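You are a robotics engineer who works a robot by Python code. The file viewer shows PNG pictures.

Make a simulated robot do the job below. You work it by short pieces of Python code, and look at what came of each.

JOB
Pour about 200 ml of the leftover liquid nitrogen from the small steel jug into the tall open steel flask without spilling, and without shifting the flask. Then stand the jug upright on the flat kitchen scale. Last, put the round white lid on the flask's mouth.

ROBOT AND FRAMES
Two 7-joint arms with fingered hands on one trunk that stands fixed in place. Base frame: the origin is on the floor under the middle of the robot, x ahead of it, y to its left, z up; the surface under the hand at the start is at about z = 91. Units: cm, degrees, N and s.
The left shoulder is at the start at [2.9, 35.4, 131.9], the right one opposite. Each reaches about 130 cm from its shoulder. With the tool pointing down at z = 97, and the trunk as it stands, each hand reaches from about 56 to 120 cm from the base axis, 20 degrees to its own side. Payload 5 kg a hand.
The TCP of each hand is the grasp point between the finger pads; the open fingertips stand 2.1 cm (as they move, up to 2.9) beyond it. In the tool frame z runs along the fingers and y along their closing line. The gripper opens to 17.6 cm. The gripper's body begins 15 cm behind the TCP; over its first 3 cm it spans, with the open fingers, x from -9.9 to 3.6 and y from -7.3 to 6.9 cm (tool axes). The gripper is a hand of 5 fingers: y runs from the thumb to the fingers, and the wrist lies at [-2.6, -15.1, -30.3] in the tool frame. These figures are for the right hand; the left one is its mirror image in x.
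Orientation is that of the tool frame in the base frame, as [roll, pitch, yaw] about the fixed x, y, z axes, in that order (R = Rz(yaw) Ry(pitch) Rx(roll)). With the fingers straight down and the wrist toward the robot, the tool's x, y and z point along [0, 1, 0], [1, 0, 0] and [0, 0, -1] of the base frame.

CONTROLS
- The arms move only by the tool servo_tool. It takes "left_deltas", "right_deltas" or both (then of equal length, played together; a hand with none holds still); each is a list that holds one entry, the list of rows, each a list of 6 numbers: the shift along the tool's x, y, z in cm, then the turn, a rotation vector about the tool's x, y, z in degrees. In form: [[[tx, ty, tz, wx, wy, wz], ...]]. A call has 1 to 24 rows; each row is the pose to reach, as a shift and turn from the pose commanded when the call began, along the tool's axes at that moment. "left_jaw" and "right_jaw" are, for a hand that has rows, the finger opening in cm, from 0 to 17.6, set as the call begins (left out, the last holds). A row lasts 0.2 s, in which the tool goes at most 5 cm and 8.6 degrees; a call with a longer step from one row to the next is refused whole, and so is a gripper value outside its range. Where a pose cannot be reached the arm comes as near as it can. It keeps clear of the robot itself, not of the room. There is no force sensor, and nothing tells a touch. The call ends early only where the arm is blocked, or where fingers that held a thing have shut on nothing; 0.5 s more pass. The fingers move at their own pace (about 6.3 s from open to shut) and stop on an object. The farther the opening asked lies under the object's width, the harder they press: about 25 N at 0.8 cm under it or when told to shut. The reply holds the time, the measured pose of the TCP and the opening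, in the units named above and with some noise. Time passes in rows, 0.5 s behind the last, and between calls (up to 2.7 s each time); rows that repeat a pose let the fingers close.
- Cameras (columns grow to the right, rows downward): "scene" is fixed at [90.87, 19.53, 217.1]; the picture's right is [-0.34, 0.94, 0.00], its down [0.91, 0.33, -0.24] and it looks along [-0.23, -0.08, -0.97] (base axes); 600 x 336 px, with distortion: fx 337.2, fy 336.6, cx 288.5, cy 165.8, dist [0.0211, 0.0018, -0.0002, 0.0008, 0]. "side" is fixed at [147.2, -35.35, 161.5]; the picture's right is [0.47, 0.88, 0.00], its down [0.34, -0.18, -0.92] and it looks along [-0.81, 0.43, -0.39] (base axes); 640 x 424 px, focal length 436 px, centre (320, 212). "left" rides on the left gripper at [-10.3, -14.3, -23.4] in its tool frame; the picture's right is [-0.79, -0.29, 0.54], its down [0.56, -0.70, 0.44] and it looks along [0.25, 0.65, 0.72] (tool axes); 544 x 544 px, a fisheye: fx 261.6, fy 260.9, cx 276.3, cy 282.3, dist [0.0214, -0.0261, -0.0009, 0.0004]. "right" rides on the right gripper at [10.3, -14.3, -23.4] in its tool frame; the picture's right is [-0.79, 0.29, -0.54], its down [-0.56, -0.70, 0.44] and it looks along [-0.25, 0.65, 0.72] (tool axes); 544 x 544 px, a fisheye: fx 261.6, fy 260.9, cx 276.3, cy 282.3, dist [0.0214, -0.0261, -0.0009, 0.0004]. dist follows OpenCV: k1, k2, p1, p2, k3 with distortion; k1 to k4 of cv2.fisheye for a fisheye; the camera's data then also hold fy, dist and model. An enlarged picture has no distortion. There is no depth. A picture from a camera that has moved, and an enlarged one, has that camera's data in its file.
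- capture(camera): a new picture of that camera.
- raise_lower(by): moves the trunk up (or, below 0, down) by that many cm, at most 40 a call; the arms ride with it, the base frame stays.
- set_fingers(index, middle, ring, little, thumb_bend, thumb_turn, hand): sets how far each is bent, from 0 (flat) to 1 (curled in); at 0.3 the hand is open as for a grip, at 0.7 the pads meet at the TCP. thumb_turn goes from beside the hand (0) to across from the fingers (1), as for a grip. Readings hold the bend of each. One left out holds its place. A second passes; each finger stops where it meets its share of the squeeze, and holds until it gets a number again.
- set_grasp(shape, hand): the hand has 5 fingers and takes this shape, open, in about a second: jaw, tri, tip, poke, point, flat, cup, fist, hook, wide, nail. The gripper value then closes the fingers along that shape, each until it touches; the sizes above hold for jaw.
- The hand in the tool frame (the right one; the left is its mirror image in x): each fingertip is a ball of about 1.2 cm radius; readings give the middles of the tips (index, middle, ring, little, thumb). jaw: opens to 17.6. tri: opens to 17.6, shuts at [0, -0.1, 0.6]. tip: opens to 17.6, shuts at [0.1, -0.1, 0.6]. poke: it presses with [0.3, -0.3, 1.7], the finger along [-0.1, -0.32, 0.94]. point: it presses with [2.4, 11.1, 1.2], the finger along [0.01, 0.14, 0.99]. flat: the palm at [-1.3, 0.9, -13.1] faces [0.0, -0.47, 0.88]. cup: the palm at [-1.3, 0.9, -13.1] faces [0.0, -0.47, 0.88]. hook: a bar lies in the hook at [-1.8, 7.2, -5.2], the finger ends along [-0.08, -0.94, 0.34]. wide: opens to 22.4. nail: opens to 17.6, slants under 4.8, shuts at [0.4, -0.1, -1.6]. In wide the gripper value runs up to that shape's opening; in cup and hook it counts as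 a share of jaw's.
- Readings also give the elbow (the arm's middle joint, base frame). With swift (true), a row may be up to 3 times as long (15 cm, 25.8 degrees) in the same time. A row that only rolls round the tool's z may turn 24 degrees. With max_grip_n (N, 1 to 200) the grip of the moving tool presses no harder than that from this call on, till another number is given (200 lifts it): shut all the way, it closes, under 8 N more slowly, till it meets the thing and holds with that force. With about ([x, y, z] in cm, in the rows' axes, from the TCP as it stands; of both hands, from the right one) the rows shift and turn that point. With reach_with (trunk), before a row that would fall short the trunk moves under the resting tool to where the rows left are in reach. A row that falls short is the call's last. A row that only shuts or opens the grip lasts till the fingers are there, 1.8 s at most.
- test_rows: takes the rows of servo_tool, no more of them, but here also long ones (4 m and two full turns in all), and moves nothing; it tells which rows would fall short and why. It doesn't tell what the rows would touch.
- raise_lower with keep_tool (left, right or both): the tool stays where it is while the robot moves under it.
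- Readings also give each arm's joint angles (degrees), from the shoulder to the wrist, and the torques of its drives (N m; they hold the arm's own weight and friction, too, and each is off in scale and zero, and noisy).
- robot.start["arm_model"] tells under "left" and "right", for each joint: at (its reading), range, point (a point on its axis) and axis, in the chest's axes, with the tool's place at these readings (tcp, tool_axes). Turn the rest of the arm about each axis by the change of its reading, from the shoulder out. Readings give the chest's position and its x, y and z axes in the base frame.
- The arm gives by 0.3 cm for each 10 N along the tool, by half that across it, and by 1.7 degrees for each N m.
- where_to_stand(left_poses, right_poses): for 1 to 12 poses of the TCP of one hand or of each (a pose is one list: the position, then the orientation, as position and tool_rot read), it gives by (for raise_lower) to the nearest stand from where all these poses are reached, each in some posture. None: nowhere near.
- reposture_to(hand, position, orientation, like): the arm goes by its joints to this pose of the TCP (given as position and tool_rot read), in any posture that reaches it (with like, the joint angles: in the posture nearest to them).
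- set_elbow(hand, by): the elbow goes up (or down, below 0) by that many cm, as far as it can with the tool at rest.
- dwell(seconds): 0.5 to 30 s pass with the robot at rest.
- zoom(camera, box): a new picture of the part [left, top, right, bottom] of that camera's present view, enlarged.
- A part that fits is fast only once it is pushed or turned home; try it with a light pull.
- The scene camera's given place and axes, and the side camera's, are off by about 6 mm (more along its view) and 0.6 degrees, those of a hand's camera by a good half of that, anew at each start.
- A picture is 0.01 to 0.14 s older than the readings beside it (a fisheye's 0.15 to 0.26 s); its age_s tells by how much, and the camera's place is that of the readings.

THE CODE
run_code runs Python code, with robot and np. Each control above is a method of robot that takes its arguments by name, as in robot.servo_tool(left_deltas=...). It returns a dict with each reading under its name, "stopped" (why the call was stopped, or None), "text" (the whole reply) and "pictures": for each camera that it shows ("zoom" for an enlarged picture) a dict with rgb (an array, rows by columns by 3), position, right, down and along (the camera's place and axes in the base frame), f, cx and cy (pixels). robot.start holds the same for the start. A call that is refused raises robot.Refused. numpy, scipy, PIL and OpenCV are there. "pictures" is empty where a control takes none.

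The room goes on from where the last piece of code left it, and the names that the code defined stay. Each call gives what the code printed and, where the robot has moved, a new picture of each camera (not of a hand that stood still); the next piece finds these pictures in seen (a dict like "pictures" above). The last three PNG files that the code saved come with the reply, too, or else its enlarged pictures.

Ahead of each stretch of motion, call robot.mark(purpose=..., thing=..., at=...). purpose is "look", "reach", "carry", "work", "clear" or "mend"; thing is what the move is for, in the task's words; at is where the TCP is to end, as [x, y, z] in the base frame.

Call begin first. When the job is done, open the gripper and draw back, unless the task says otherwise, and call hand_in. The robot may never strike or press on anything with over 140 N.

Request:
begin()

```text
The code runs in /workdir/runs/start0.
time_s: 0.0
left_position: [76.32, 41.3, 154.14]
left_tool_rot: [180.0, -0.1, 90.0]
left_opening: 17.55
left_shape: jaw
left_bend: [0.3, 0.3, 0.3, 0.3, 0.3, 0.97]
left_fingertips: [[-1.08, 10.0, 0.65], [1.84, 10.01, 0.71], [4.83, 10.09, -0.06], [7.47, 9.87, -3.25], [-0.06, -10.09, 0.44]]
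left_joint angles: [110.7, 37.6, -47.4, 81.3, 68.1, -116.6, 32.8]
left_joint torques: [64.57, -4.67, 24.99, 10.77, -2.17, 4.35, -0.3]
left_elbow: [41.45, 63.84, 147.37]
right_position: [68.35, -22.37, 147.21]
right_tool_rot: [-180.0, 0.1, 89.9]
right_opening: 17.54
right_shape: jaw
right_bend: [0.3, 0.3, 0.3, 0.3, 0.3, 0.97]
right_fingertips: [[1.11, 9.97, 0.6], [-1.93, 10.0, 0.67], [-4.78, 10.07, 0.0], [-7.45, 9.81, -3.17], [-0.01, -10.02, 0.35]]
right_joint angles: [120.4, 36.2, -68.5, 100.1, -95.1, 106.9, -118.4]
right_joint torques: [55.76, -2.28, 32.9, -9.33, -5.05, -3.55, -0.46]
right_elbow: [39.35, -61.84, 152.92]
trunk travel left (down, up): [-47.7, 32.4]
chest position: [2.89, -0.09, 131.83]
chest axes: [[0.9987, 0.0, -0.0515], [0.0, 1.0, -0.0001], [0.0515, 0.0001, 0.9987]]
at 0 s; pictures: scene, right, left, side
```

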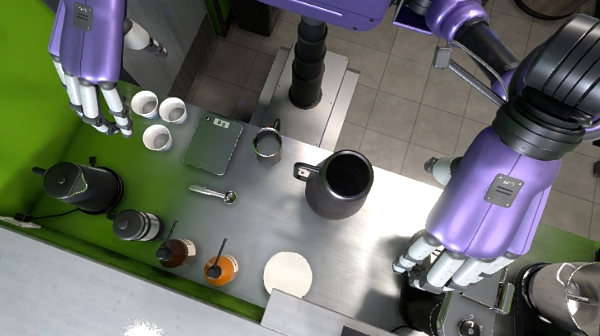

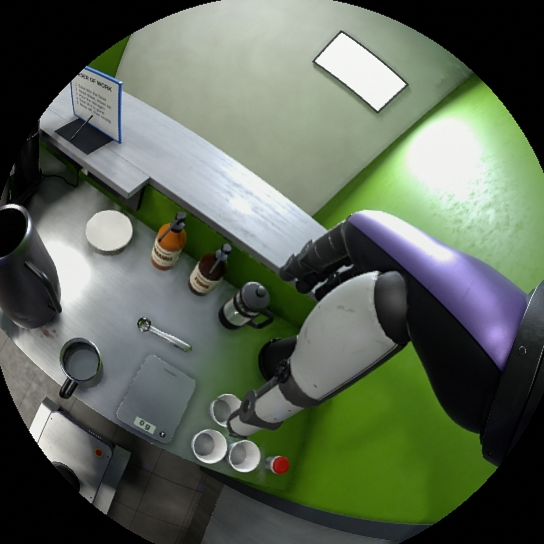

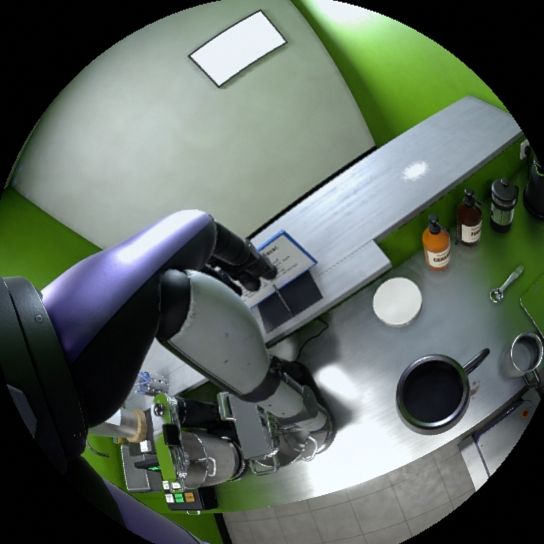

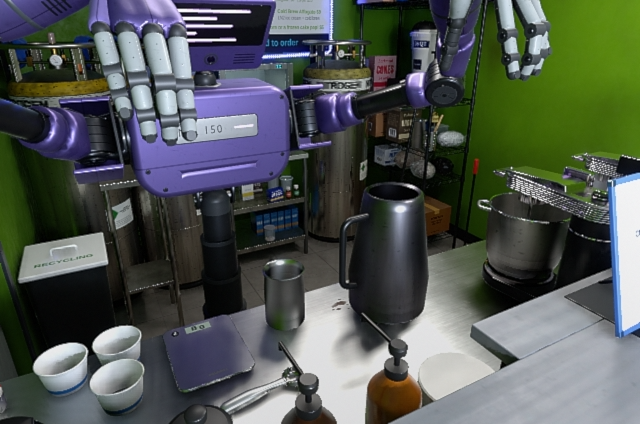

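```python
import numpy as np, json
from PIL import Image
print(robot.start.keys())
for k,v in robot.start['pictures'].items():
    print(k, {kk:(vv if kk!='rgb' else vv.shape) for kk,vv in v.items()})
print(json.dumps(robot.start['arm_model']))
z1=robot.zoom(camera='side', box=[240,170,450,350])
z2=robot.zoom(camera='scene', box=[235,110,385,230])
print(z1['text'])
print({kk:(vv if kk!='rgb' else vv.shape) for kk,vv in z1['pictures']['zoom'].items()})
```

```text
dict_keys(['stopped', 'text', 'time_s', 'left_position', 'left_tool_rot', 'left_opening', 'left_shape', 'left_bend', 'left_fingertips', 'left_joint angles', 'left_joint torques', 'left_elbow', 'right_position', 'right_tool_rot', 'right_opening', 'right_shape', 'right_bend', 'right_fingertips', 'right_joint angles', 'right_joint torques', 'right_elbow', 'trunk travel left (down, up)', 'chest position', 'chest axes', 'pictures', 'arm_model'])
scene {'position': array([ 90.87,  19.53, 217.1 ]), 'right': array([-0.3404,  0.9403,  0.    ]), 'down': array([ 0.912 ,  0.3301, -0.2433]), 'along': array([-0.2288, -0.0828, -0.97  ]), 'f': 337.2, 'cx': 288.5, 'cy': 165.8, 'fy': 336.6, 'dist': array([ 0.0211,  0.0018, -0.0002,  0.0008,  0.    ]), 'model': 'radial', 'age_s': 0.031, 'rgb': (336, 600, 3)}
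right {'position': array([ 53.98, -11.98, 170.57]), 'right': array([ 0.2872, -0.7903,  0.5413]), 'down': array([-0.7023, -0.558 , -0.442 ]), 'along': array([ 0.6513, -0.2532, -0.7153]), 'f': 261.6, 'cx': 276.3, 'cy': 282.3, 'fy': 260.9, 'dist': array([ 0.0214, -0.0261, -0.0009,  0.0004]), 'model': 'fisheye', 'age_s': 0.234, 'rgb': (544, 544, 3)}
left {'position': array([ 61.88,  31.08, 177.56]), 'right': array([-0.286 , -0.7905, -0.5418]), 'down': array([-0.7045,  0.5566, -0.4403]), 'along': array([ 0.6495,  0.2558, -0.7161]), 'f': 261.6, 'cx': 276.3, 'cy': 282.3, 'fy': 260.9, 'dist': array([ 0.0214, -0.0261, -0.0009,  0.0004]), 'model': 'fisheye', 'age_s': 0.203, 'rgb': (544, 544, 3)}
side {'position': array([147.2 , -35.35, 161.5 ]), 'right': array([0.469 , 0.8832, 0.    ]), 'down': array([ 0.3426, -0.182 , -0.9217]), 'along': array([-0.814 ,  0.4323, -0.388 ]), 'f': 436.2, 'cx': 320.0, 'cy': 212.0, 'age_s': 0.022, 'rgb': (424, 640, 3)}
{"left": {"at": [110.7, 37.55, -47.43, 81.32, 68.09, -116.58, 32.8], "range": [[-66.0, 170.0], [-23.0, 147.0], [-147.0, 147.0], [2.0, 144.0], [-164.0, 164.0], [-115.0, 115.0], [-172.0, 172.0]], "point": [[0.08, 26.83, -0.02], [0.08, 35.41, -0.02], [11.13, 44.53, 4.34], [37.52, 63.68, 17.43], [44.21, 59.07, 30.27], [52.94, 43.86, 56.24], [56.53, 43.88, 52.07]], "axis": [[0.0, -1.0, -0.0001], [-0.3671, -0.0001, 0.9302], [-0.7375, -0.6095, -0.2911], [0.6539, -0.5363, -0.5337], [-0.2785, 0.4852, -0.8288], [-0.4087, -0.8408, -0.3549], [-0.6526, -0.0026, 0.7577]], "slides": [false, false, false, false, false, false, false], "tcp": [69.96, 41.32, 27.02], "tool_axes": [[-0.0021, 1.0, 0.0016], [0.9979, 0.002, 0.0652], [0.0652, 0.0017, -0.9979]]}, "right": {"at": [120.45, 36.21, -68.54, 100.06, -95.08, 106.89, -118.38], "range": [[-66.0, 170.0],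 [-23.0, 147.0], [-147.0, 147.0], [2.0, 144.0], [-164.0, 164.0], [-115.0, 115.0], [-172.0, 172.0]], "point": [[0.08, -26.85, -0.02], [0.08, -35.42, -0.02], [10.41, -44.27, 6.25], [35.54, -62.15, 23.09], [40.5, -51.38, 32.6], [45.36, -24.98, 48.76], [48.96, -24.99, 44.59]], "axis": [[0.0, -1.0, -0.0001], [0.5192, 0.0001, -0.8547], [0.6896, -0.5907, 0.4189], [-0.6679, -0.2953, 0.6832], [0.1551, 0.8425, 0.5158], [-0.6659, 0.4749, -0.5754], [0.6532, -0.0015, -0.7572]], "slides": [false, false, false, false, false, false, false], "tcp": [62.4, -22.41, 19.55], "tool_axes": [[0.0006, 1.0, -0.0015], [0.9978, -0.0005, 0.0659], [0.0659, -0.0015, -0.9978]]}}
2.36 times; it has an f, cx and cy of its own
{'position': array([147.2 , -35.35, 161.5 ]), 'right': array([0.469 , 0.8832, 0.    ]), 'down': array([ 0.3426, -0.182 , -0.9217]), 'along': array([-0.814 ,  0.4323, -0.388 ]), 'f': 1027.6, 'cx': 261.1, 'cy': 98.9, 'age_s': 0.022, 'rgb': (424, 640, 3)}
at 0 s; pictures: 002_zoom.png, 003_zoom.png
```

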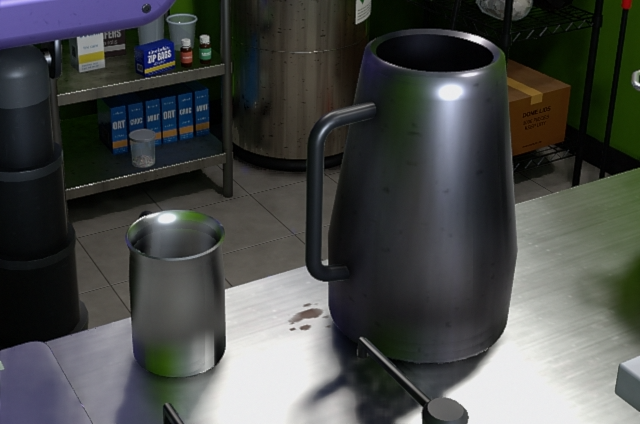

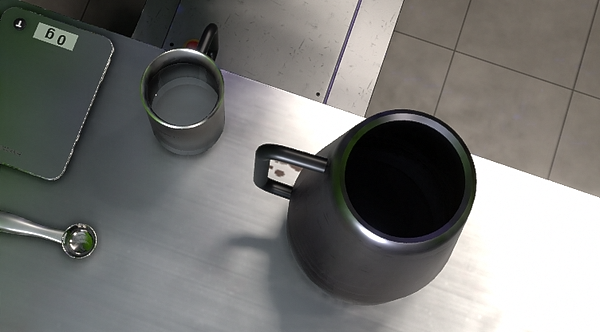

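```python
Z={}
def zz(name,cam,box):
    r=robot.zoom(camera=cam, box=box)
    p=r['pictures']['zoom']; Z[name]=p
    Image.fromarray(p['rgb']).save(name+'.png')
    print(name, r['text'], {kk:(vv if kk!='rgb' else vv.shape) for kk,vv in p.items()})
    return p
Z['side1']=z1['pictures']['zoom']; Z['scene1']=z2['pictures']['zoom']
zz('r_jug','right',[40,325,120,405])
zz('sc_jug','scene',[238,112,298,172])
zz('r_sign','right',[55,55,145,150])
```

```text
r_jug 2.67 times; it has an f, cx and cy of its own {'position': array([ 53.98, -11.98, 170.57]), 'right': array([ 0.2872, -0.7903,  0.5413]), 'down': array([-0.7023, -0.558 , -0.442 ]), 'along': array([ 0.6513, -0.2532, -0.7153]), 'f': 699.1, 'cx': 1022.0, 'cy': -59.7, 'age_s': 0.234, 'rgb': (544, 544, 3)}
sc_jug 5.53 times; it has an f, cx and cy of its own {'position': array([ 90.87,  19.53, 217.1 ]), 'right': array([-0.3404,  0.9403,  0.    ]), 'down': array([ 0.912 ,  0.3301, -0.2433]), 'along': array([-0.2288, -0.0828, -0.97  ]), 'f': 1865.1, 'cx': 413.3, 'cy': 297.7, 'age_s': 0.031, 'rgb': (332, 600, 3)}
r_sign 1.35 times; it has an f, cx and cy of its own {'position': array([ 53.98, -11.98, 170.57]), 'right': array([ 0.2872, -0.7903,  0.5413]), 'down': array([-0.7023, -0.558 , -0.442 ]), 'along': array([ 0.6513, -0.2532, -0.7153]), 'f': 353.4, 'cx': 757.7, 'cy': 757.7, 'age_s': 0.234, 'rgb': (544, 544, 3)}
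at 0 s; pictures: r_jug.png, sc_jug.png, r_sign.png
```

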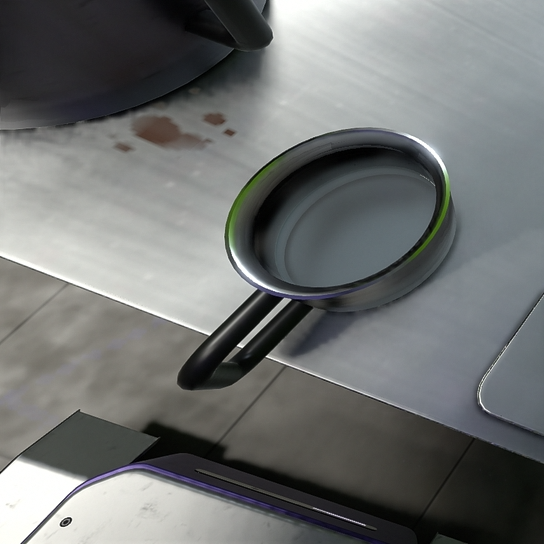

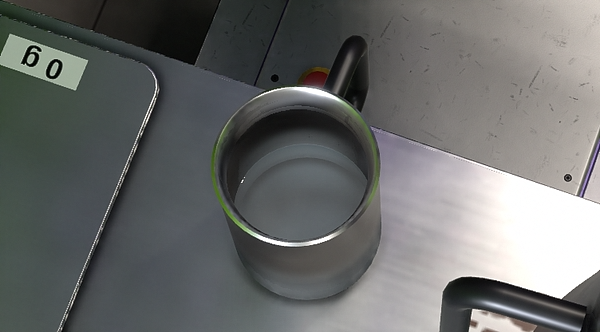

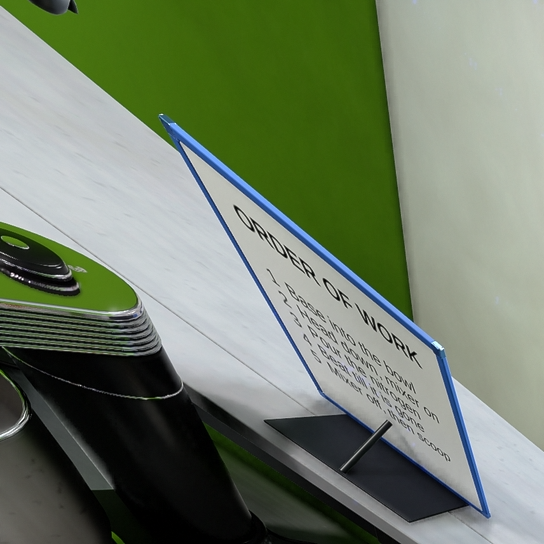

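```python
zz('sd_jug','side',[250,252,320,336])
zz('l_jug','left',[495,325,544,395])
zz('l_flask','left',[385,340,495,440])
```

```text
sd_jug 5.05 times; it has an f, cx and cy of its own {'position': array([147.2 , -35.35, 161.5 ]), 'right': array([0.469 , 0.8832, 0.    ]), 'down': array([ 0.3426, -0.182 , -0.9217]), 'along': array([-0.814 ,  0.4323, -0.388 ]), 'f': 2201.9, 'cx': 496.7, 'cy': -201.9, 'age_s': 0.022, 'rgb': (424, 640, 3)}
l_jug 1.08 times; it has an f, cx and cy of its own {'position': array([ 61.88,  31.08, 177.56]), 'right': array([-0.286 , -0.7905, -0.5418]), 'down': array([-0.7045,  0.5566, -0.4403]), 'along': array([ 0.6495,  0.2558, -0.7161]), 'f': 282.5, 'cx': -62.0, 'cy': -62.0, 'age_s': 0.203, 'rgb': (544, 544, 3)}
l_flask 2.23 times; it has an f, cx and cy of its own {'position': array([ 61.88,  31.08, 177.56]), 'right': array([-0.286 , -0.7905, -0.5418]), 'down': array([-0.7045,  0.5566, -0.4403]), 'along': array([ 0.6495,  0.2558, -0.7161]), 'f': 583.1, 'cx': -261.1, 'cy': -88.6, 'age_s': 0.203, 'rgb': (544, 544, 3)}
at 0 s; pictures: sd_jug.png, l_jug.png, l_flask.png
```

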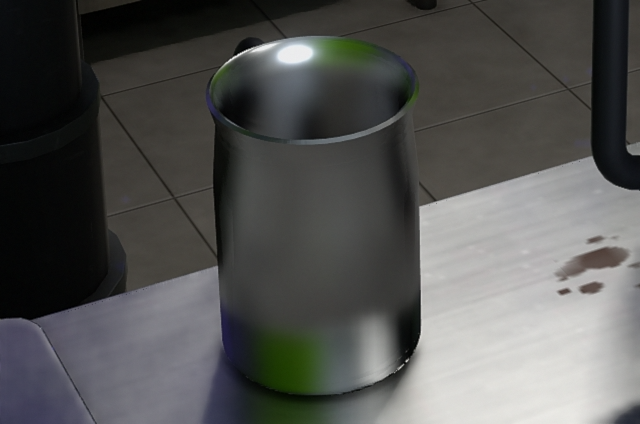

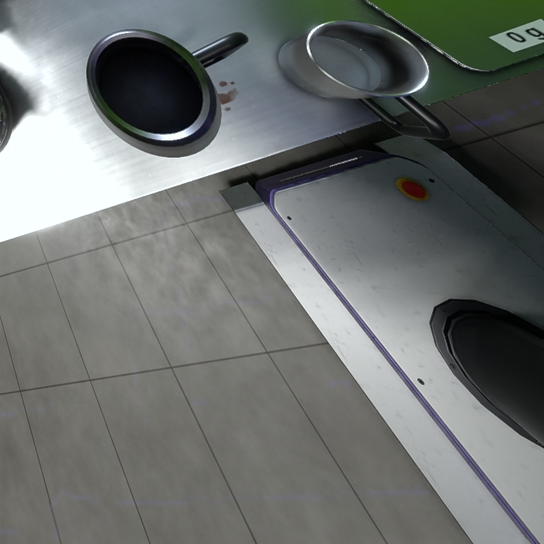

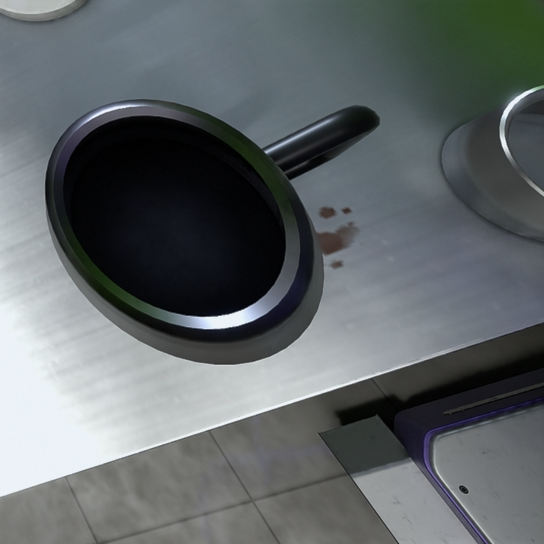

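```python
zz('l_lid','left',[365,270,430,335])
zz('r_lid','right',[78,200,142,264])
zz('sd_lid','side',[405,340,505,410])
```

```text
l_lid 6.47 times; it has an f, cx and cy of its own {'position': array([ 61.88,  31.08, 177.56]), 'right': array([-0.286 , -0.7905, -0.5418]), 'down': array([-0.7045,  0.5566, -0.4403]), 'along': array([ 0.6495,  0.2558, -0.7161]), 'f': 1693.8, 'cx': -596.8, 'cy': 120.8, 'age_s': 0.203, 'rgb': (544, 544, 3)}
r_lid 4.89 times; it has an f, cx and cy of its own {'position': array([ 53.98, -11.98, 170.57]), 'right': array([ 0.2872, -0.7903,  0.5413]), 'down': array([-0.7023, -0.558 , -0.442 ]), 'along': array([ 0.6513, -0.2532, -0.7153]), 'f': 1278.8, 'cx': 1262.8, 'cy': 583.5, 'age_s': 0.234, 'rgb': (544, 544, 3)}
sd_lid 6.06 times; it has an f, cx and cy of its own {'position': array([147.2 , -35.35, 161.5 ]), 'right': array([0.469 , 0.8832, 0.    ]), 'down': array([ 0.3426, -0.182 , -0.9217]), 'along': array([-0.814 ,  0.4323, -0.388 ]), 'f': 2642.3, 'cx': -497.7, 'cy': -775.3, 'age_s': 0.022, 'rgb': (424, 640, 3)}
at 0 s; pictures: l_lid.png, r_lid.png, sd_lid.png
```

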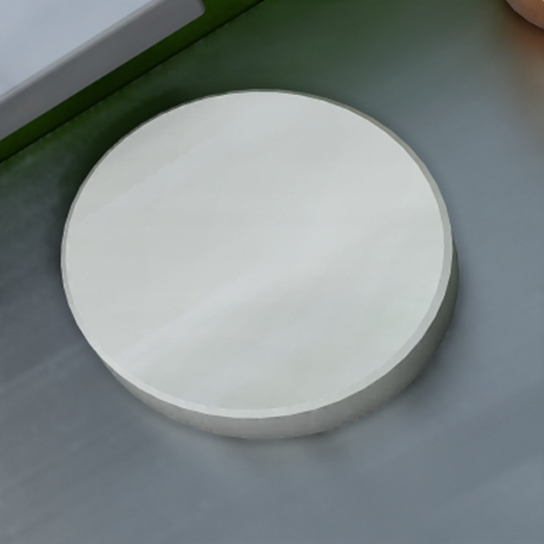

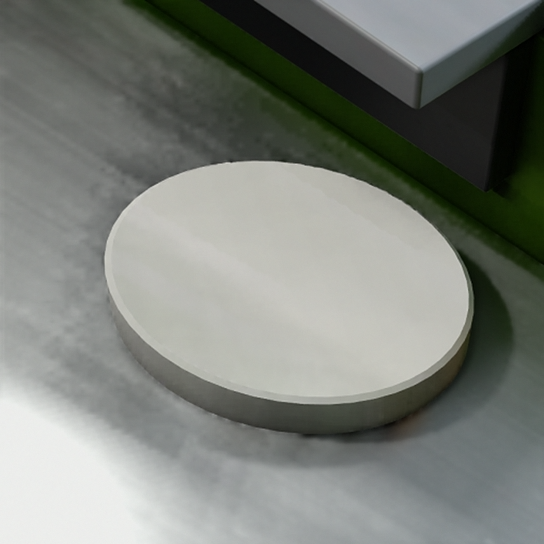

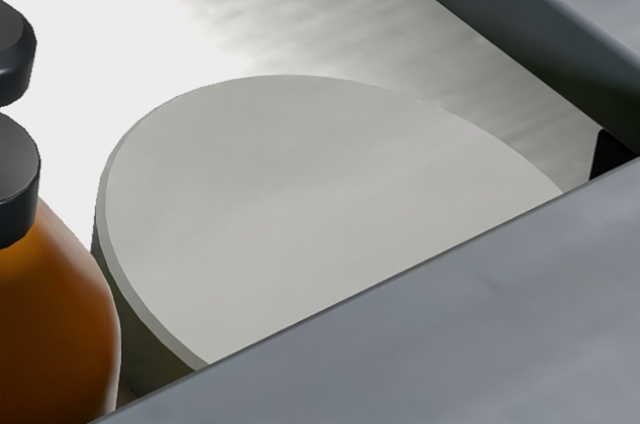

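```python
import cv2
from scipy.spatial.transform import Rotation as Rot
from scipy.optimize import least_squares
def camR(p): 
    M=np.array([p['right'],p['down'],p['along']]).T
    u,s,vt=np.linalg.svd(M); return u@vt
def ray(p,u,v):
    d=camR(p)@np.array([(u-p['cx'])/p['f'],(v-p['cy'])/p['f'],1.]); return np.array(p['position'],float),d/np.linalg.norm(d)
def onz(p,u,v,z):
    o,d=ray(p,u,v); return o+d*(z-o[2])/d[2]
def tri(obs):
    A=np.zeros((3,3));b=np.zeros(3);rs=[]
    for p,u,v in obs:
        o,d=ray(p,u,v); M=np.eye(3)-np.outer(d,d); A+=M;b+=M@o; rs.append((o,M))
    x=np.linalg.solve(A,b); return x.round(2),[round(float(np.linalg.norm(M@(x-o))),2) for o,M in rs]
print(tri([(Z['r_jug'],214,119),(Z['sd_jug'],591,288),(Z['l_flask'],328,213)]))
print(tri([(Z['r_jug'],230,132),(Z['sd_jug'],564,291),(Z['l_flask'],347,210)]))
print(tri([(Z['r_jug'],124,147),(Z['sd_jug'],596,239),(Z['l_flask'],336,264)]))
zz('r_scale','right',[112,350,200,448])
zz('sd_scale','side',[155,310,262,398])
zz('sc_scale','scene',[175,108,252,180])
```

```text
(array([61.61, 16.19, 90.77]), [0.22, 0.28, 0.07])
(array([61.27, 14.7 , 90.84]), [0.21, 0.27, 0.08])
(array([57.85, 18.73, 90.81]), [0.17, 0.29, 0.16])
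r_scale 3.40 times; it has an f, cx and cy of its own {'position': array([ 53.98, -11.98, 170.57]), 'right': array([ 0.2872, -0.7903,  0.5413]), 'down': array([-0.7023, -0.558 , -0.442 ]), 'along': array([ 0.6513, -0.2532, -0.7153]), 'f': 890.7, 'cx': 797.5, 'cy': -242.9, 'age_s': 0.234, 'rgb': (544, 544, 3)}
sd_scale 4.82 times; it has an f, cx and cy of its own {'position': array([147.2 , -35.35, 161.5 ]), 'right': array([0.469 , 0.8832, 0.    ]), 'down': array([ 0.3426, -0.182 , -0.9217]), 'along': array([-0.814 ,  0.4323, -0.388 ]), 'f': 2101.8, 'cx': 857.2, 'cy': -472.2, 'age_s': 0.022, 'rgb': (424, 640, 3)}
sc_scale 4.60 times; it has an f, cx and cy of its own {'position': array([ 90.87,  19.53, 217.1 ]), 'right': array([-0.3404,  0.9403,  0.    ]), 'down': array([ 0.912 ,  0.3301, -0.2433]), 'along': array([-0.2288, -0.0828, -0.97  ]), 'f': 1552.1, 'cx': 644.5, 'cy': 266.2, 'age_s': 0.031, 'rgb': (332, 600, 3)}
at 0 s; pictures: r_scale.png, sd_scale.png, sc_scale.png
```

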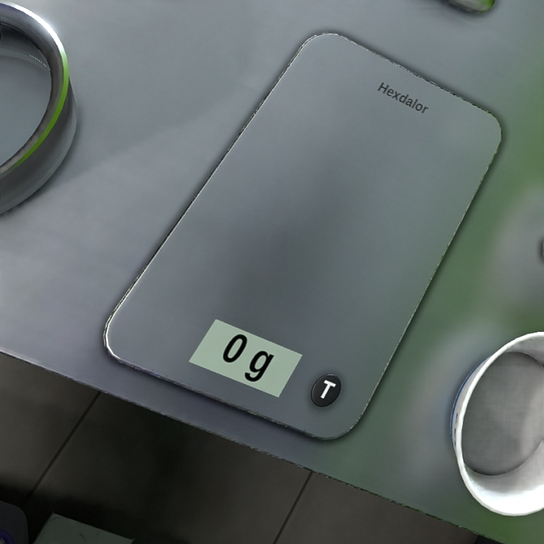

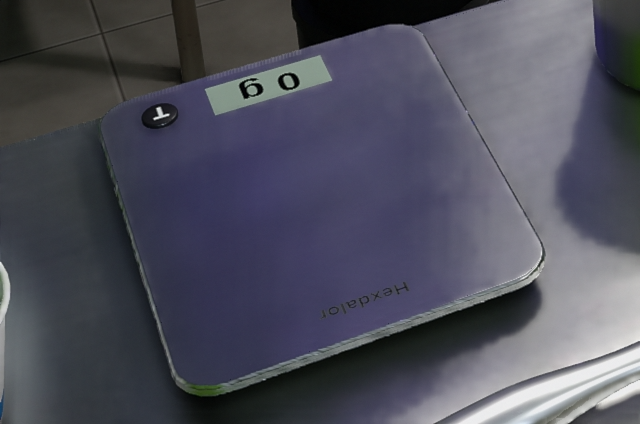

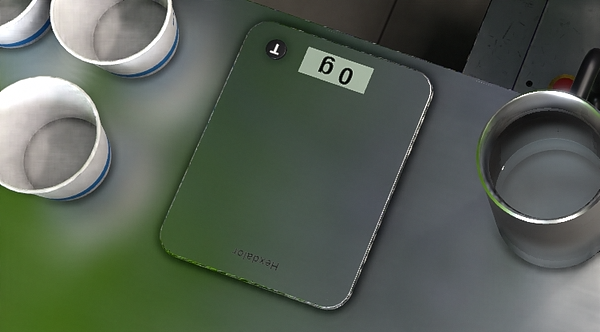

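```python
zz('sc_lid','scene',[250,245,325,310])
zz('sc_flask','scene',[290,145,380,225])
zz('sd_flasktop','side',[335,170,440,240])
```

```text
sc_lid 5.13 times; it has an f, cx and cy of its own {'position': array([ 90.87,  19.53, 217.1 ]), 'right': array([-0.3404,  0.9403,  0.    ]), 'down': array([ 0.912 ,  0.3301, -0.2433]), 'along': array([-0.2288, -0.0828, -0.97  ]), 'f': 1729.9, 'cx': 305.2, 'cy': -406.4, 'age_s': 0.031, 'rgb': (332, 600, 3)}
sc_flask 4.14 times; it has an f, cx and cy of its own {'position': array([ 90.87,  19.53, 217.1 ]), 'right': array([-0.3404,  0.9403,  0.    ]), 'down': array([ 0.912 ,  0.3301, -0.2433]), 'along': array([-0.2288, -0.0828, -0.97  ]), 'f': 1397.4, 'cx': 107.7, 'cy': 86.2, 'age_s': 0.031, 'rgb': (332, 600, 3)}
sd_flasktop 6.06 times; it has an f, cx and cy of its own {'position': array([147.2 , -35.35, 161.5 ]), 'right': array([0.469 , 0.8832, 0.    ]), 'down': array([ 0.3426, -0.182 , -0.9217]), 'along': array([-0.814 ,  0.4323, -0.388 ]), 'f': 2642.3, 'cx': -88.9, 'cy': 254.4, 'age_s': 0.022, 'rgb': (424, 640, 3)}
at 0 s; pictures: sc_lid.png, sc_flask.png, sd_flasktop.png
```

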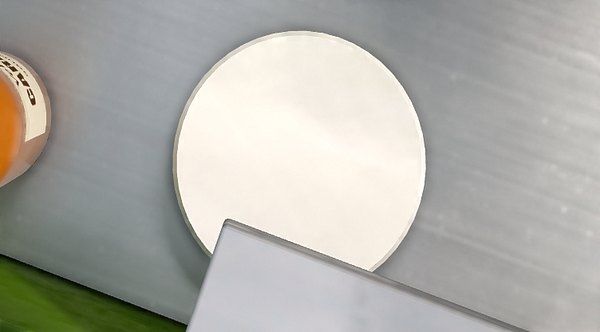

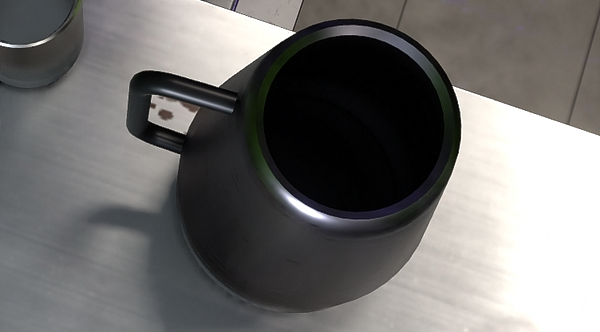

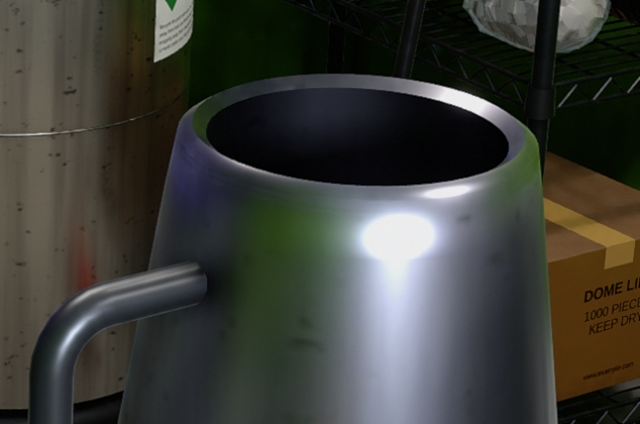

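```python
camof=lambda n: {'r':'right','l':'left','sd':'side','sc':'scene'}[n.split('_')[0]]
pts={
'sm':[('r_jug',214,119),('sd_jug',591,288),('l_flask',328,213),('sc_flask',165,114)],
'sa':[('r_jug',230,132),('sd_jug',564,291),('l_flask',347,210),('sc_flask',153,106)],
'sb':[('r_jug',124,147),('sd_jug',596,239),('l_flask',336,264)],
'dTL':[('r_scale',216,320),('sd_scale',332,81),('sc_scale',364,94)],
'dTR':[('r_scale',302,354),('sd_scale',215,115),('sc_scale',298,71)],
'dBR':[('r_scale',279,397),('sd_scale',205,89),('sc_scale',307,46)],
'dBL':[('r_scale',189,361),('sd_scale',320,55),('sc_scale',373,69)],
'T':[('r_scale',326,389),('sd_scale',160,115),('sc_scale',275,49)],
'shelf':[('r_lid',421,70),('sc_lid',227,221)],
}
circ={
'jug':{'r_jug':[(225,238),(240,196),(280,159),(330,134),(380,128),(425,143),(450,185),(443,222),(410,262),(360,290),(305,299),(255,287),(232,263)],
 'sd_jug':[(207,95),(225,62),(265,42),(315,36),(365,41),(405,62),(419,88),(400,117),(360,135),(305,144),(255,138),(220,119)],
 'sc_jug':[(211,168),(226,120),(260,94),(300,87),(345,99),(373,133),(380,168),(368,208),(335,238),(295,247),(250,236),(222,206)]},
'lid':{'l_lid':[(61,258),(90,175),(160,114),(260,89),(350,108),(420,165),(452,250),(430,325),(370,388),(255,418),(160,398),(90,340)],
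 'r_lid':[(105,262),(135,198),(200,167),(260,161),(350,177),(430,222),(474,300),(450,357),(390,394),(315,404),(220,388),(135,331)],
 'sc_lid':[(172,165),(190,97),(240,48),(305,31),(365,50),(410,98),(426,160),(410,228),(185,220)],
 'sd_lid':[(97,205),(120,145),(190,92),(285,75),(380,86),(480,127),(550,180),(125,298),(180,358)]},
'fin':{'sc_flask':[(263,122),(278,72),(315,40),(360,32),(405,48),(438,88),(445,125),(430,172),(395,203),(352,212),(305,198),(272,162)],
 'l_flask':[(64,190),(78,143),(112,120),(150,116),(205,131),(255,173),(285,235),(275,285),(240,311),(200,316),(140,298),(85,250)],
 'sd_flasktop':[(207,132),(230,106),(280,91),(340,88),(410,94),(470,112),(508,147)]},
}
cams=['scene','side','left','right']
def corr(p,c):
    q=dict(p); R=Rot.from_rotvec(np.radians(c[3:])).as_matrix()@camR(p)
    q['position']=np.array(p['position'])+c[:3]; q['right'],q['down'],q['along']=R.T; return q
def proj(p,X):
    Y=(np.atleast_2d(X)-p['position'])@camR(p)
    return np.c_[Y[:,0]/Y[:,2]*p['f']+p['cx'],Y[:,1]/Y[:,2]*p['f']+p['cy']]
pn=list(pts); cn=list(circ)
x0=np.r_[np.zeros(24),np.concatenate([tri([(Z[n],u,v) for n,u,v in pts[k]])[0] for k in pn]),[60,3,104,5],[100,20,94,9],[68,27,120,7]]
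def unpack(x):
    C={c:x[6*i:6*i+6] for i,c in enumerate(cams)}
    P={k:x[24+3*i:27+3*i] for i,k in enumerate(pn)}
    o=24+3*len(pn); K={k:x[o+4*i:o+4*i+4] for i,k in enumerate(cn)}
    return C,P,K
th=np.linspace(0,2*np.pi,721)
def circle(k): return np.c_[k[0]+k[3]*np.cos(th),k[1]+k[3]*np.sin(th),k[2]+0*th]
def cdist(p,k,uv):
    c=proj(p,circle(k)); out=[]
    for q in uv:
        i=min(np.argmin(((c-q)**2).sum(1)),719); t=c[i+1]-c[i]; t/=np.linalg.norm(t); d=q-c[i]; out.append(t[0]*d[1]-t[1]*d[0])
    return np.array(out)
def res(x):
    C,P,K=unpack(x); r=[]
    for c in cams:
        s=0.4 if c in('scene','side') else 0.22
        r+=list(C[c][:3]/s)+list(C[c][3:]/s)
    for k in pn:
        for n,u,v in pts[k]: r+=list((proj(corr(Z[n],C[camof(n)]),P[k])[0]-[u,v])/1.0)
    for k in cn:
        for n,uv in circ[k].items(): r+=list(cdist(corr(Z[n],C[camof(n)]),K[k],np.array(uv,float))/1.5)
    return np.array(r)
s=least_squares(res,x0); C,P,K=unpack(s.x)
np.set_printoptions(precision=2,suppress=True,linewidth=150)
print(s.cost,len(s.fun)); print(C);print(P);print(K)
cov=np.linalg.inv(s.jac.T@s.jac); print(unpack(np.sqrt(np.diag(cov)))[2])
```

```text
44.690222731817414 190
{'scene': array([-0.4 ,  0.24,  0.17,  0.41, -0.16, -0.41]), 'side': array([ 0.15, -0.16,  0.06, -0.19,  0.  , -0.22]), 'left': array([-0.02, -0.16,  0.19,  0.03,  0.08,  0.25]), 'right': array([ 0.1 ,  0.14, -0.26, -0.3 ,  0.1 , -0.1 ])}
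{'sm': array([61.6 , 16.04, 90.4 ]), 'sa': array([61.26, 14.57, 90.47]), 'sb': array([57.84, 18.59, 90.45]), 'dTL': array([ 55.08, -17.41,  92.26]), 'dTR': array([ 55.13, -23.41,  92.39]), 'dBR': array([ 52.74, -23.45,  92.4 ]), 'dBL': array([ 52.74, -17.41,  92.37]), 'T': array([ 53.96, -25.92,  92.53]), 'shelf': array([102.52,  19.81, 111.75])}
{'jug': array([ 58.76,   1.4 , 105.53,   5.29]), 'lid': array([99.29, 23.26, 93.61,  8.6 ]), 'fin': array([ 65.14,  29.42, 123.17,   6.25])}
{'jug': array([0.21, 0.2 , 0.34, 0.03]), 'lid': array([0.24, 0.24, 0.39, 0.04]), 'fin': array([0.19, 0.21, 0.3 , 0.03])}
at 0 s; pictures: none, as the robot has not moved
```

```python
CC={k:v.copy() for k,v in C.items()}
def cz(n): return corr(Z[n],CC[camof(n)])
def overlay(p,curves,name,scale=2,gamma=0.7,box=None):
    im=(255*(p['rgb']/255.)**gamma).astype(np.uint8)
    im=cv2.resize(im,None,fx=scale,fy=scale,interpolation=cv2.INTER_CUBIC)
    for X,col in curves:
        uv=(proj(p,X)+0.5)*scale-0.5
        for q in uv[::(12 if len(uv)>200 else 1)]:
            if np.all(np.abs(q)<1e4): cv2.circle(im,(int(round(q[0])),int(round(q[1]))),1,col,-1)
    if box is not None: im=im[box[1]*scale:box[3]*scale,box[0]*scale:box[2]*scale]
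    Image.fromarray(im).save(name)
zz('r_jug2','right',[52,332,108,402])
zz('l_jug2','left',[500,330,543,390])
for n in ['r_jug2','l_jug2']:
    overlay(cz(n),[(circle(K['jug']),(255,0,0))],'o_'+n+'.png')
overlay(cz('sc_jug'),[(circle(K['jug']),(255,0,0))],'o_sc.png',scale=4,box=[180,20,420,320])
```

```text
r_jug2 3.80 times; it has an f, cx and cy of its own {'position': array([ 53.98, -11.98, 170.57]), 'right': array([ 0.29, -0.79,  0.54]), 'down': array([-0.7 , -0.56, -0.44]), 'along': array([ 0.65, -0.25, -0.72]), 'f': 994.3, 'cx': 1296.1, 'cy': -186.3, 'age_s': 0.234, 'rgb': (544, 544, 3)}
l_jug2 2.85 times; it has an f, cx and cy of its own {'position': array([ 61.88,  31.08, 177.56]), 'right': array([-0.29, -0.79, -0.54]), 'down': array([-0.7 ,  0.56, -0.44]), 'along': array([ 0.65,  0.26, -0.72]), 'f': 746.2, 'cx': -871.7, 'cy': -107.8, 'age_s': 0.203, 'rgb': (544, 544, 3)}
at 0 s; pictures: o_r_jug2.png, o_l_jug2.png, o_sc.png
```

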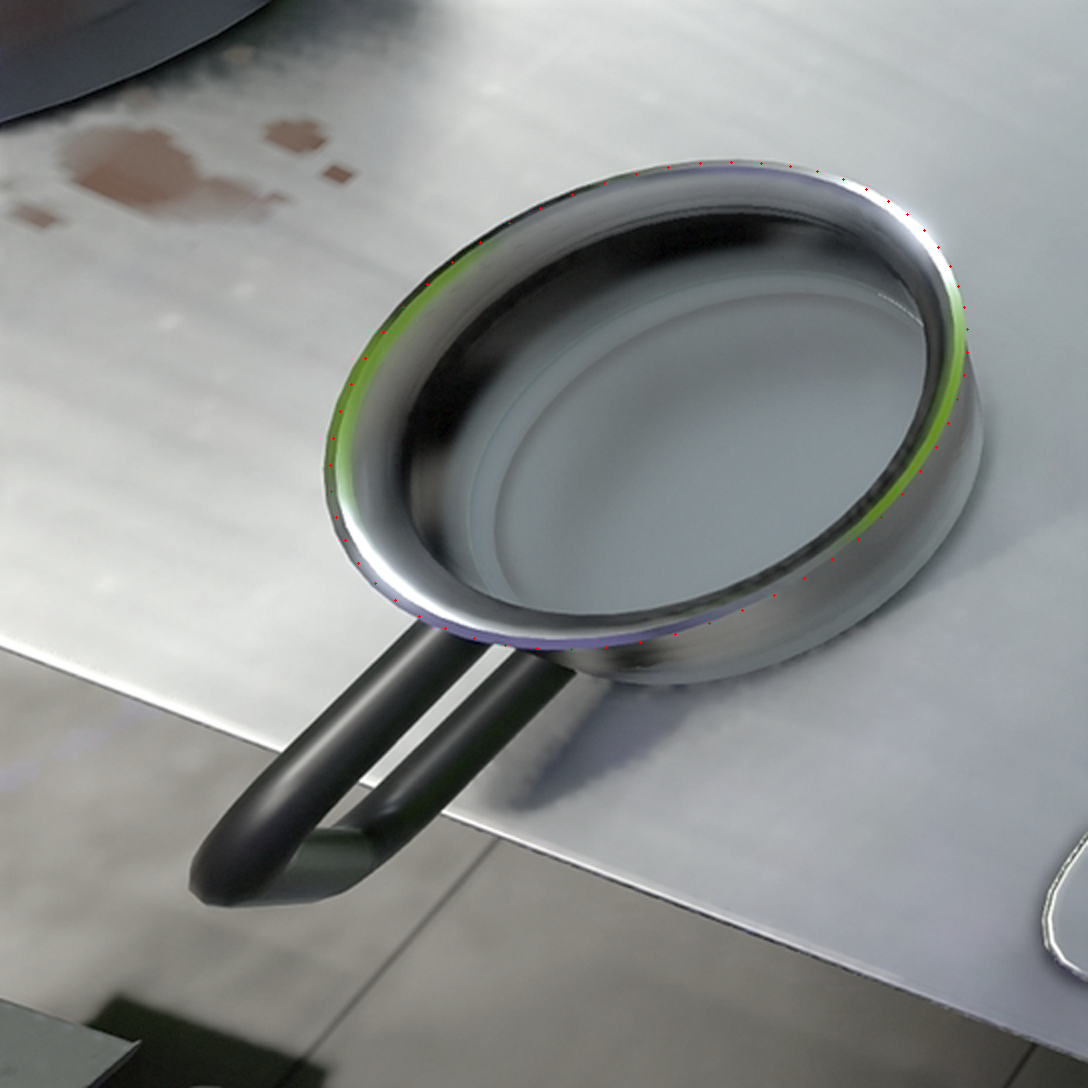

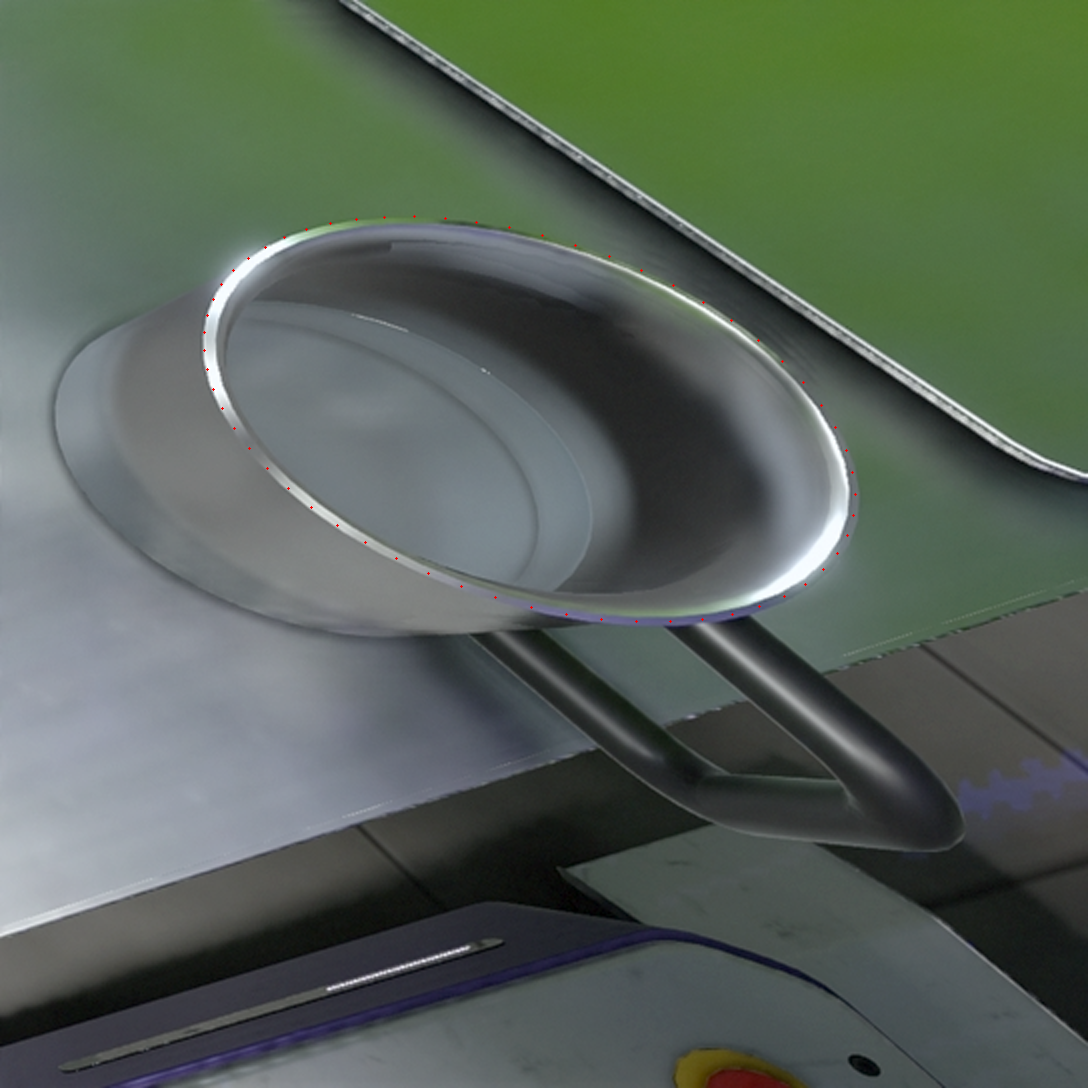

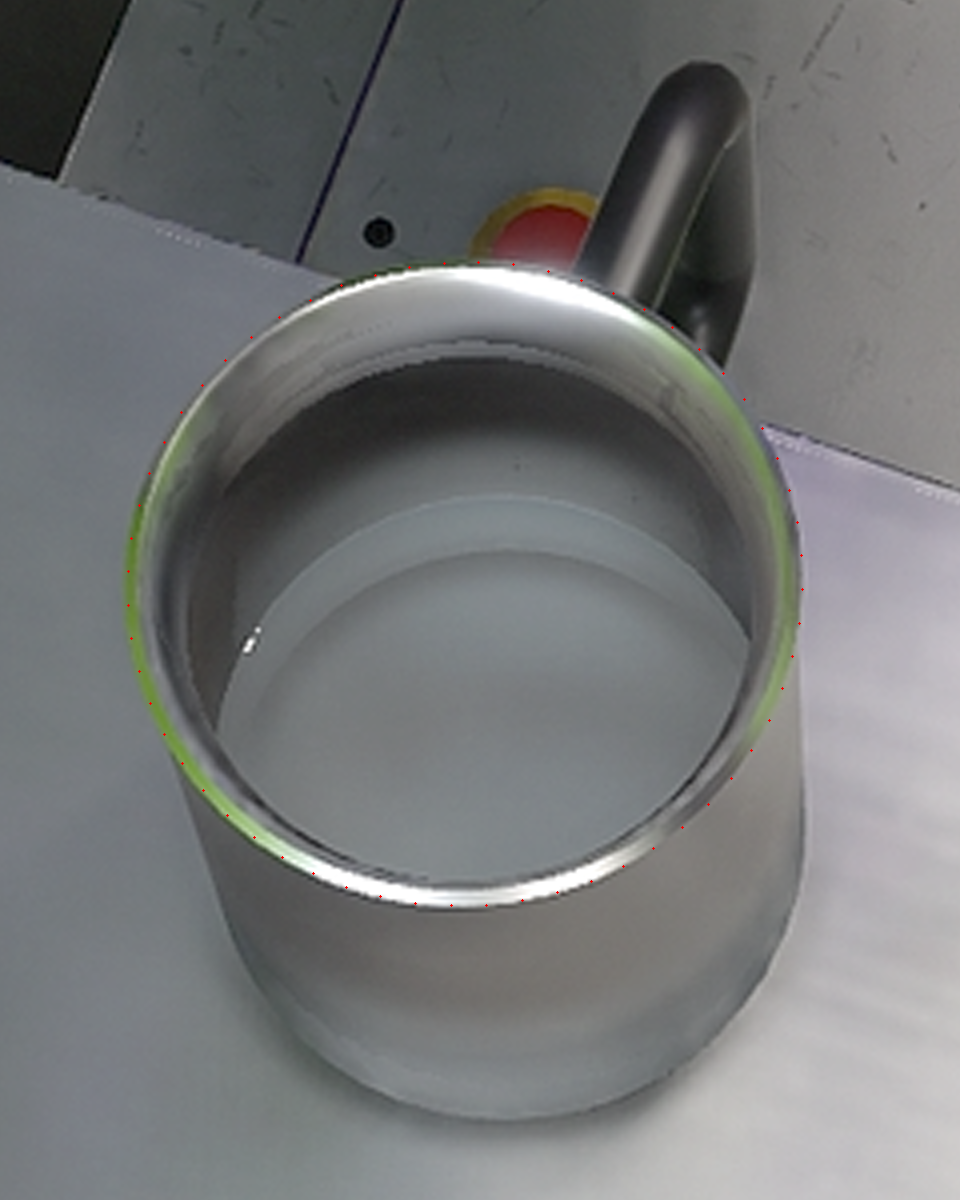

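```python
s2=lambda L:[((u+.5)/2-.5,(v+.5)/2-.5) for u,v in L]
s4=lambda L:[((u+.5)/4-.5+180,(v+.5)/4-.5+20) for u,v in L]
liq={'l_jug2':s2([(245,301),(300,304),(355,315),(405,330),(485,371),(540,415),(578,465),(592,520),(580,565),(555,591)]),
'r_jug2':s2([(487,595),(472,545),(472,490),(492,430),(540,367),(600,322),(680,285),(760,272),(830,277),(880,294),(920,323)]),
'sc_jug':s4([(218,725),(250,640),(300,572),(380,520),(500,494),(620,520),(700,575),(748,638)])}
flo={'l_jug2':s2([(240,318),(300,326),(400,360),(480,412),(525,470),(538,520),(520,578)]),
'r_jug2':s2([(515,603),(495,530),(515,450),(570,380),(660,320),(780,294),(860,305),(920,345)]),
'sc_jug':s4([(255,720),(300,640),(390,572),(510,550),(620,572),(700,630),(742,685)])}
def fitc(obs,k0,free=(2,3)):
    def f(y):
        k=np.array(k0,float); k[list(free)]=y
        return np.concatenate([cdist(cz(n),k,np.array(uv,float)) for n,uv in obs.items()])
    s=least_squares(f,np.array(k0,float)[list(free)]); k=np.array(k0,float); k[list(free)]=s.x
    return k,round(float(np.sqrt(np.mean(s.fun**2))),2)
J=K['jug']
print('liq',fitc(liq,[J[0],J[1],96,4.9]),fitc(liq,[J[0],J[1],96,4.9],(0,1,2,3)))
print('floor',fitc(flo,[J[0],J[1],92,4.9]),fitc(flo,[J[0],J[1],92,4.9],(0,1,2,3)))
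for n in liq: print(n,fitc({n:liq[n]},[J[0],J[1],96,4.9]))
# silhouette -> radius, z
def sil(p,u,v,c):
    o,d=ray(p,u,v); t=((c[:2]-o[:2])@d[:2])/(d[:2]@d[:2]); X=o+t*d; return round(float(np.linalg.norm(X[:2]-c[:2])),2),round(float(X[2]),2)
overlay(cz('sd_jug'),[(circle(J),(255,0,0)),(circle([J[0],J[1],90.5,4.9]),(0,255,0))],'o1.png',scale=3,box=[180,20,450,410],gamma=0.55)
# handle
print('handle top corner',tri([(cz('r_jug2'),117,433),(cz('l_jug2'),459,408),(cz('sc_jug'),180+707/4,20+112/4)]))
print('handle low corner',tri([(cz('r_jug2'),171,428),(cz('l_jug2'),362,401),(cz('sc_jug'),180+715/4,20+265/4)]))
```

```text
liq (array([58.76,  1.4 , 95.23,  4.82]), 1.15) (array([58.7 ,  1.41, 95.24,  4.8 ]), 0.79)
floor (array([58.76,  1.4 , 92.68,  4.7 ]), 1.21) (array([58.7 ,  1.43, 92.73,  4.67]), 0.83)
l_jug2 (array([58.76,  1.4 , 94.94,  4.9 ]), 0.93)
r_jug2 (array([58.76,  1.4 , 95.36,  4.79]), 1.45)
sc_jug (array([58.76,  1.4 , 95.49,  4.79]), 0.19)
handle top corner (array([ 48.77,   1.78, 102.23]), [0.08, 0.14, 0.18])
handle low corner (array([48.8 ,  1.75, 94.71]), [0.08, 0.13, 0.05])
at 0 s; pictures: o1.png
```

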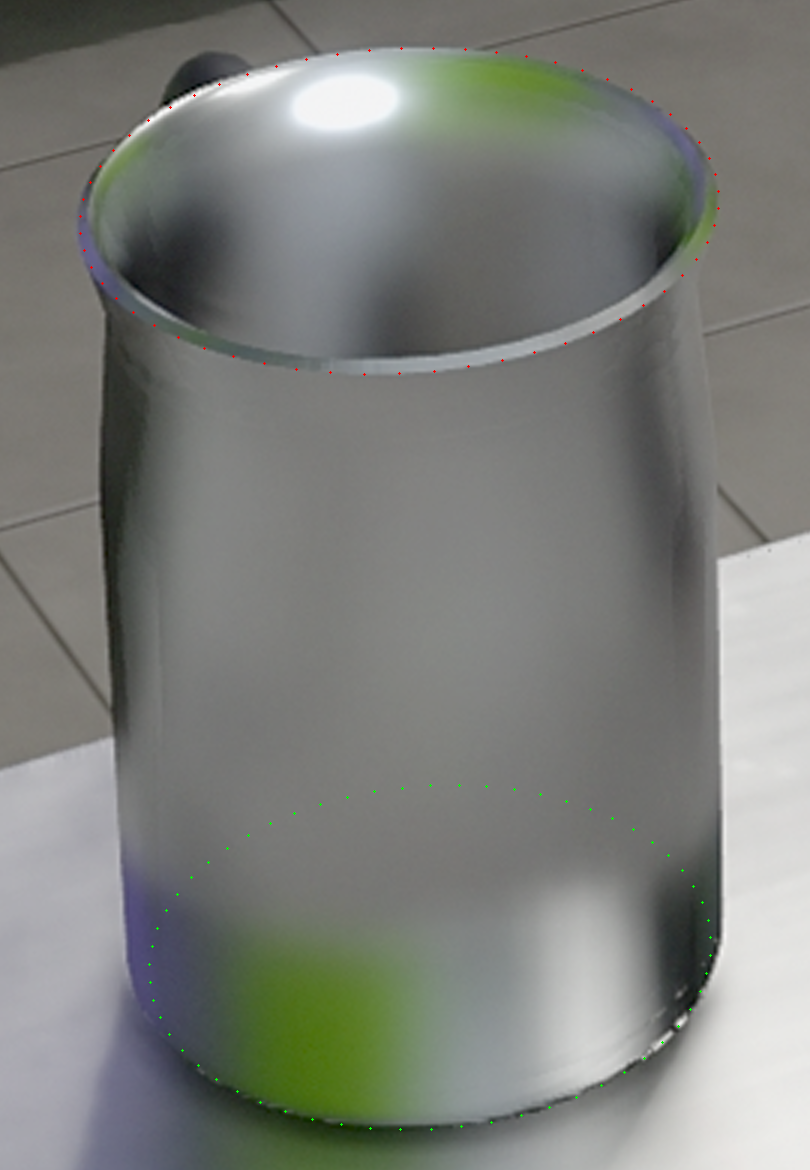

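```python
s3=lambda u,v:((u+.5)/3-.5+180,(v+.5)/3-.5+20)
p=cz('sd_jug')
print('L',[sil(p,*s3(u,v),J) for u,v in [(99,290),(106,315),(105,345),(102,400),(99,470),(102,550),(108,660),(114,760),(121,870),(126,960),(133,1000)]])
print('R',[sil(p,*s3(u,v),J) for u,v in [(701,265),(700,290),(704,335),(711,400),(717,480),(719,560),(720,700),(722,850),(722,930),(717,975)]])
F=K['fin']
Z['sd_1']=Z['side1']; p=cz('sd_1')
print('flask L',[sil(p,u,v,F) for u,v in [(363,53),(354,100),(340,175),(330,240),(329,300),(333,325)]])
print('flask R',[sil(p,u,v,F) for u,v in [(505,62),(509,110),(513,175),(517,250),(511,300),(505,330)]])
p=cz('sd_flasktop')
print('top',[sil(p,u,v,F) for u,v in [(192,112),(179,125),(168,170),(527,135),(539,155),(543,200)]])
print('flask handle top', tri([(cz('sd_flasktop'),75,325),(cz('sc_flask'),145,84),(cz('l_flask'),362,120)]))
print('flask handle root', tri([(cz('sd_flasktop'),200,283),(cz('sc_flask'),236,101)]))
for n,uv in [('sc_scale',[(252,18),(440,76),(342,315),(153,250)]),('r_scale',[(345,448),(95,350),(318,24),(512,117)])]:
    print(n,[onz(cz(n),u,v,92.35) for u,v in uv])
print('edge',onz(cz('r_jug'),0,256,90.5),onz(cz('r_jug'),540,463,90.5),onz(cz('l_flask'),0,496,90.5))
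zz('sc_all','scene',[100,60,600,336])
zz('sd_all','side',[0,150,640,424])
zz('r_back','right',[70,130,260,310])
```

```text
L [(5.04, 104.34), (4.95, 103.85), (4.99, 103.28), (5.1, 102.22), (5.22, 100.87), (5.25, 99.29), (5.27, 97.09), (5.27, 95.06), (5.27, 92.79), (5.28, 90.91), (5.2, 90.05)]
R [(4.98, 104.21), (4.95, 103.72), (5.0, 102.85), (5.1, 101.57), (5.17, 99.99), (5.18, 98.39), (5.15, 95.55), (5.13, 92.44), (5.11, 90.75), (5.0, 89.8)]
flask L [(7.56, 122.97), (8.35, 117.46), (9.63, 108.23), (10.57, 99.74), (10.5, 91.46), (9.93, 87.87)]
flask R [(7.44, 122.88), (8.33, 117.48), (9.44, 109.86), (10.73, 100.61), (10.67, 93.92), (10.36, 89.68)]
top [(6.82, 124.06), (7.34, 123.48), (7.72, 121.46), (6.9, 123.89), (7.45, 123.08), (7.78, 121.14)]
flask handle top (array([ 66.  ,  14.96, 118.04]), [0.33, 0.36, 0.38])
flask handle root (array([ 65.42,  21.49, 118.38]), [0.17, 0.17])
sc_scale [array([ 51.89, -28.99,  92.35]), array([ 51.4 , -11.82,  92.35]), array([ 73.53, -11.83,  92.35]), array([ 73.67, -28.66,  92.35])]
r_scale [array([ 51.6 , -28.91,  92.35]), array([ 51.61, -12.32,  92.35]), array([ 73.51, -11.94,  92.35]), array([ 74.04, -28.76,  92.35])]
edge [49.98 18.1  90.5 ] [ 49.88 -19.32  90.5 ] [50.08 59.59 90.5 ]
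sc_all 1.21 times; it has an f, cx and cy of its own {'position': array([ 90.87,  19.53, 217.1 ]), 'right': array([-0.34,  0.94,  0.  ]), 'down': array([ 0.91,  0.33, -0.24]), 'along': array([-0.23, -0.08, -0.97]), 'f': 407.0, 'cx': 228.9, 'cy': 127.4, 'age_s': 0.031, 'rgb': (332, 600, 3)}
sd_all 1.00 times; it has an f, cx and cy of its own {'position': array([147.2 , -35.35, 161.5 ]), 'right': array([0.47, 0.88, 0.  ]), 'down': array([ 0.34, -0.18, -0.92]), 'along': array([-0.81,  0.43, -0.39]), 'f': 436.2, 'cx': 320.0, 'cy': 212.0, 'age_s': 0.022, 'rgb': (424, 640, 3)}
r_back 1.81 times; it has an f, cx and cy of its own {'position': array([ 53.98, -11.98, 170.57]), 'right': array([ 0.29, -0.79,  0.54]), 'down': array([-0.7 , -0.56, -0.44]), 'along': array([ 0.65, -0.25, -0.72]), 'f': 473.1, 'cx': 573.4, 'cy': 452.0, 'age_s': 0.234, 'rgb': (544, 544, 3)}
at 0 s; pictures: sc_all.png, sd_all.png, r_back.png
```

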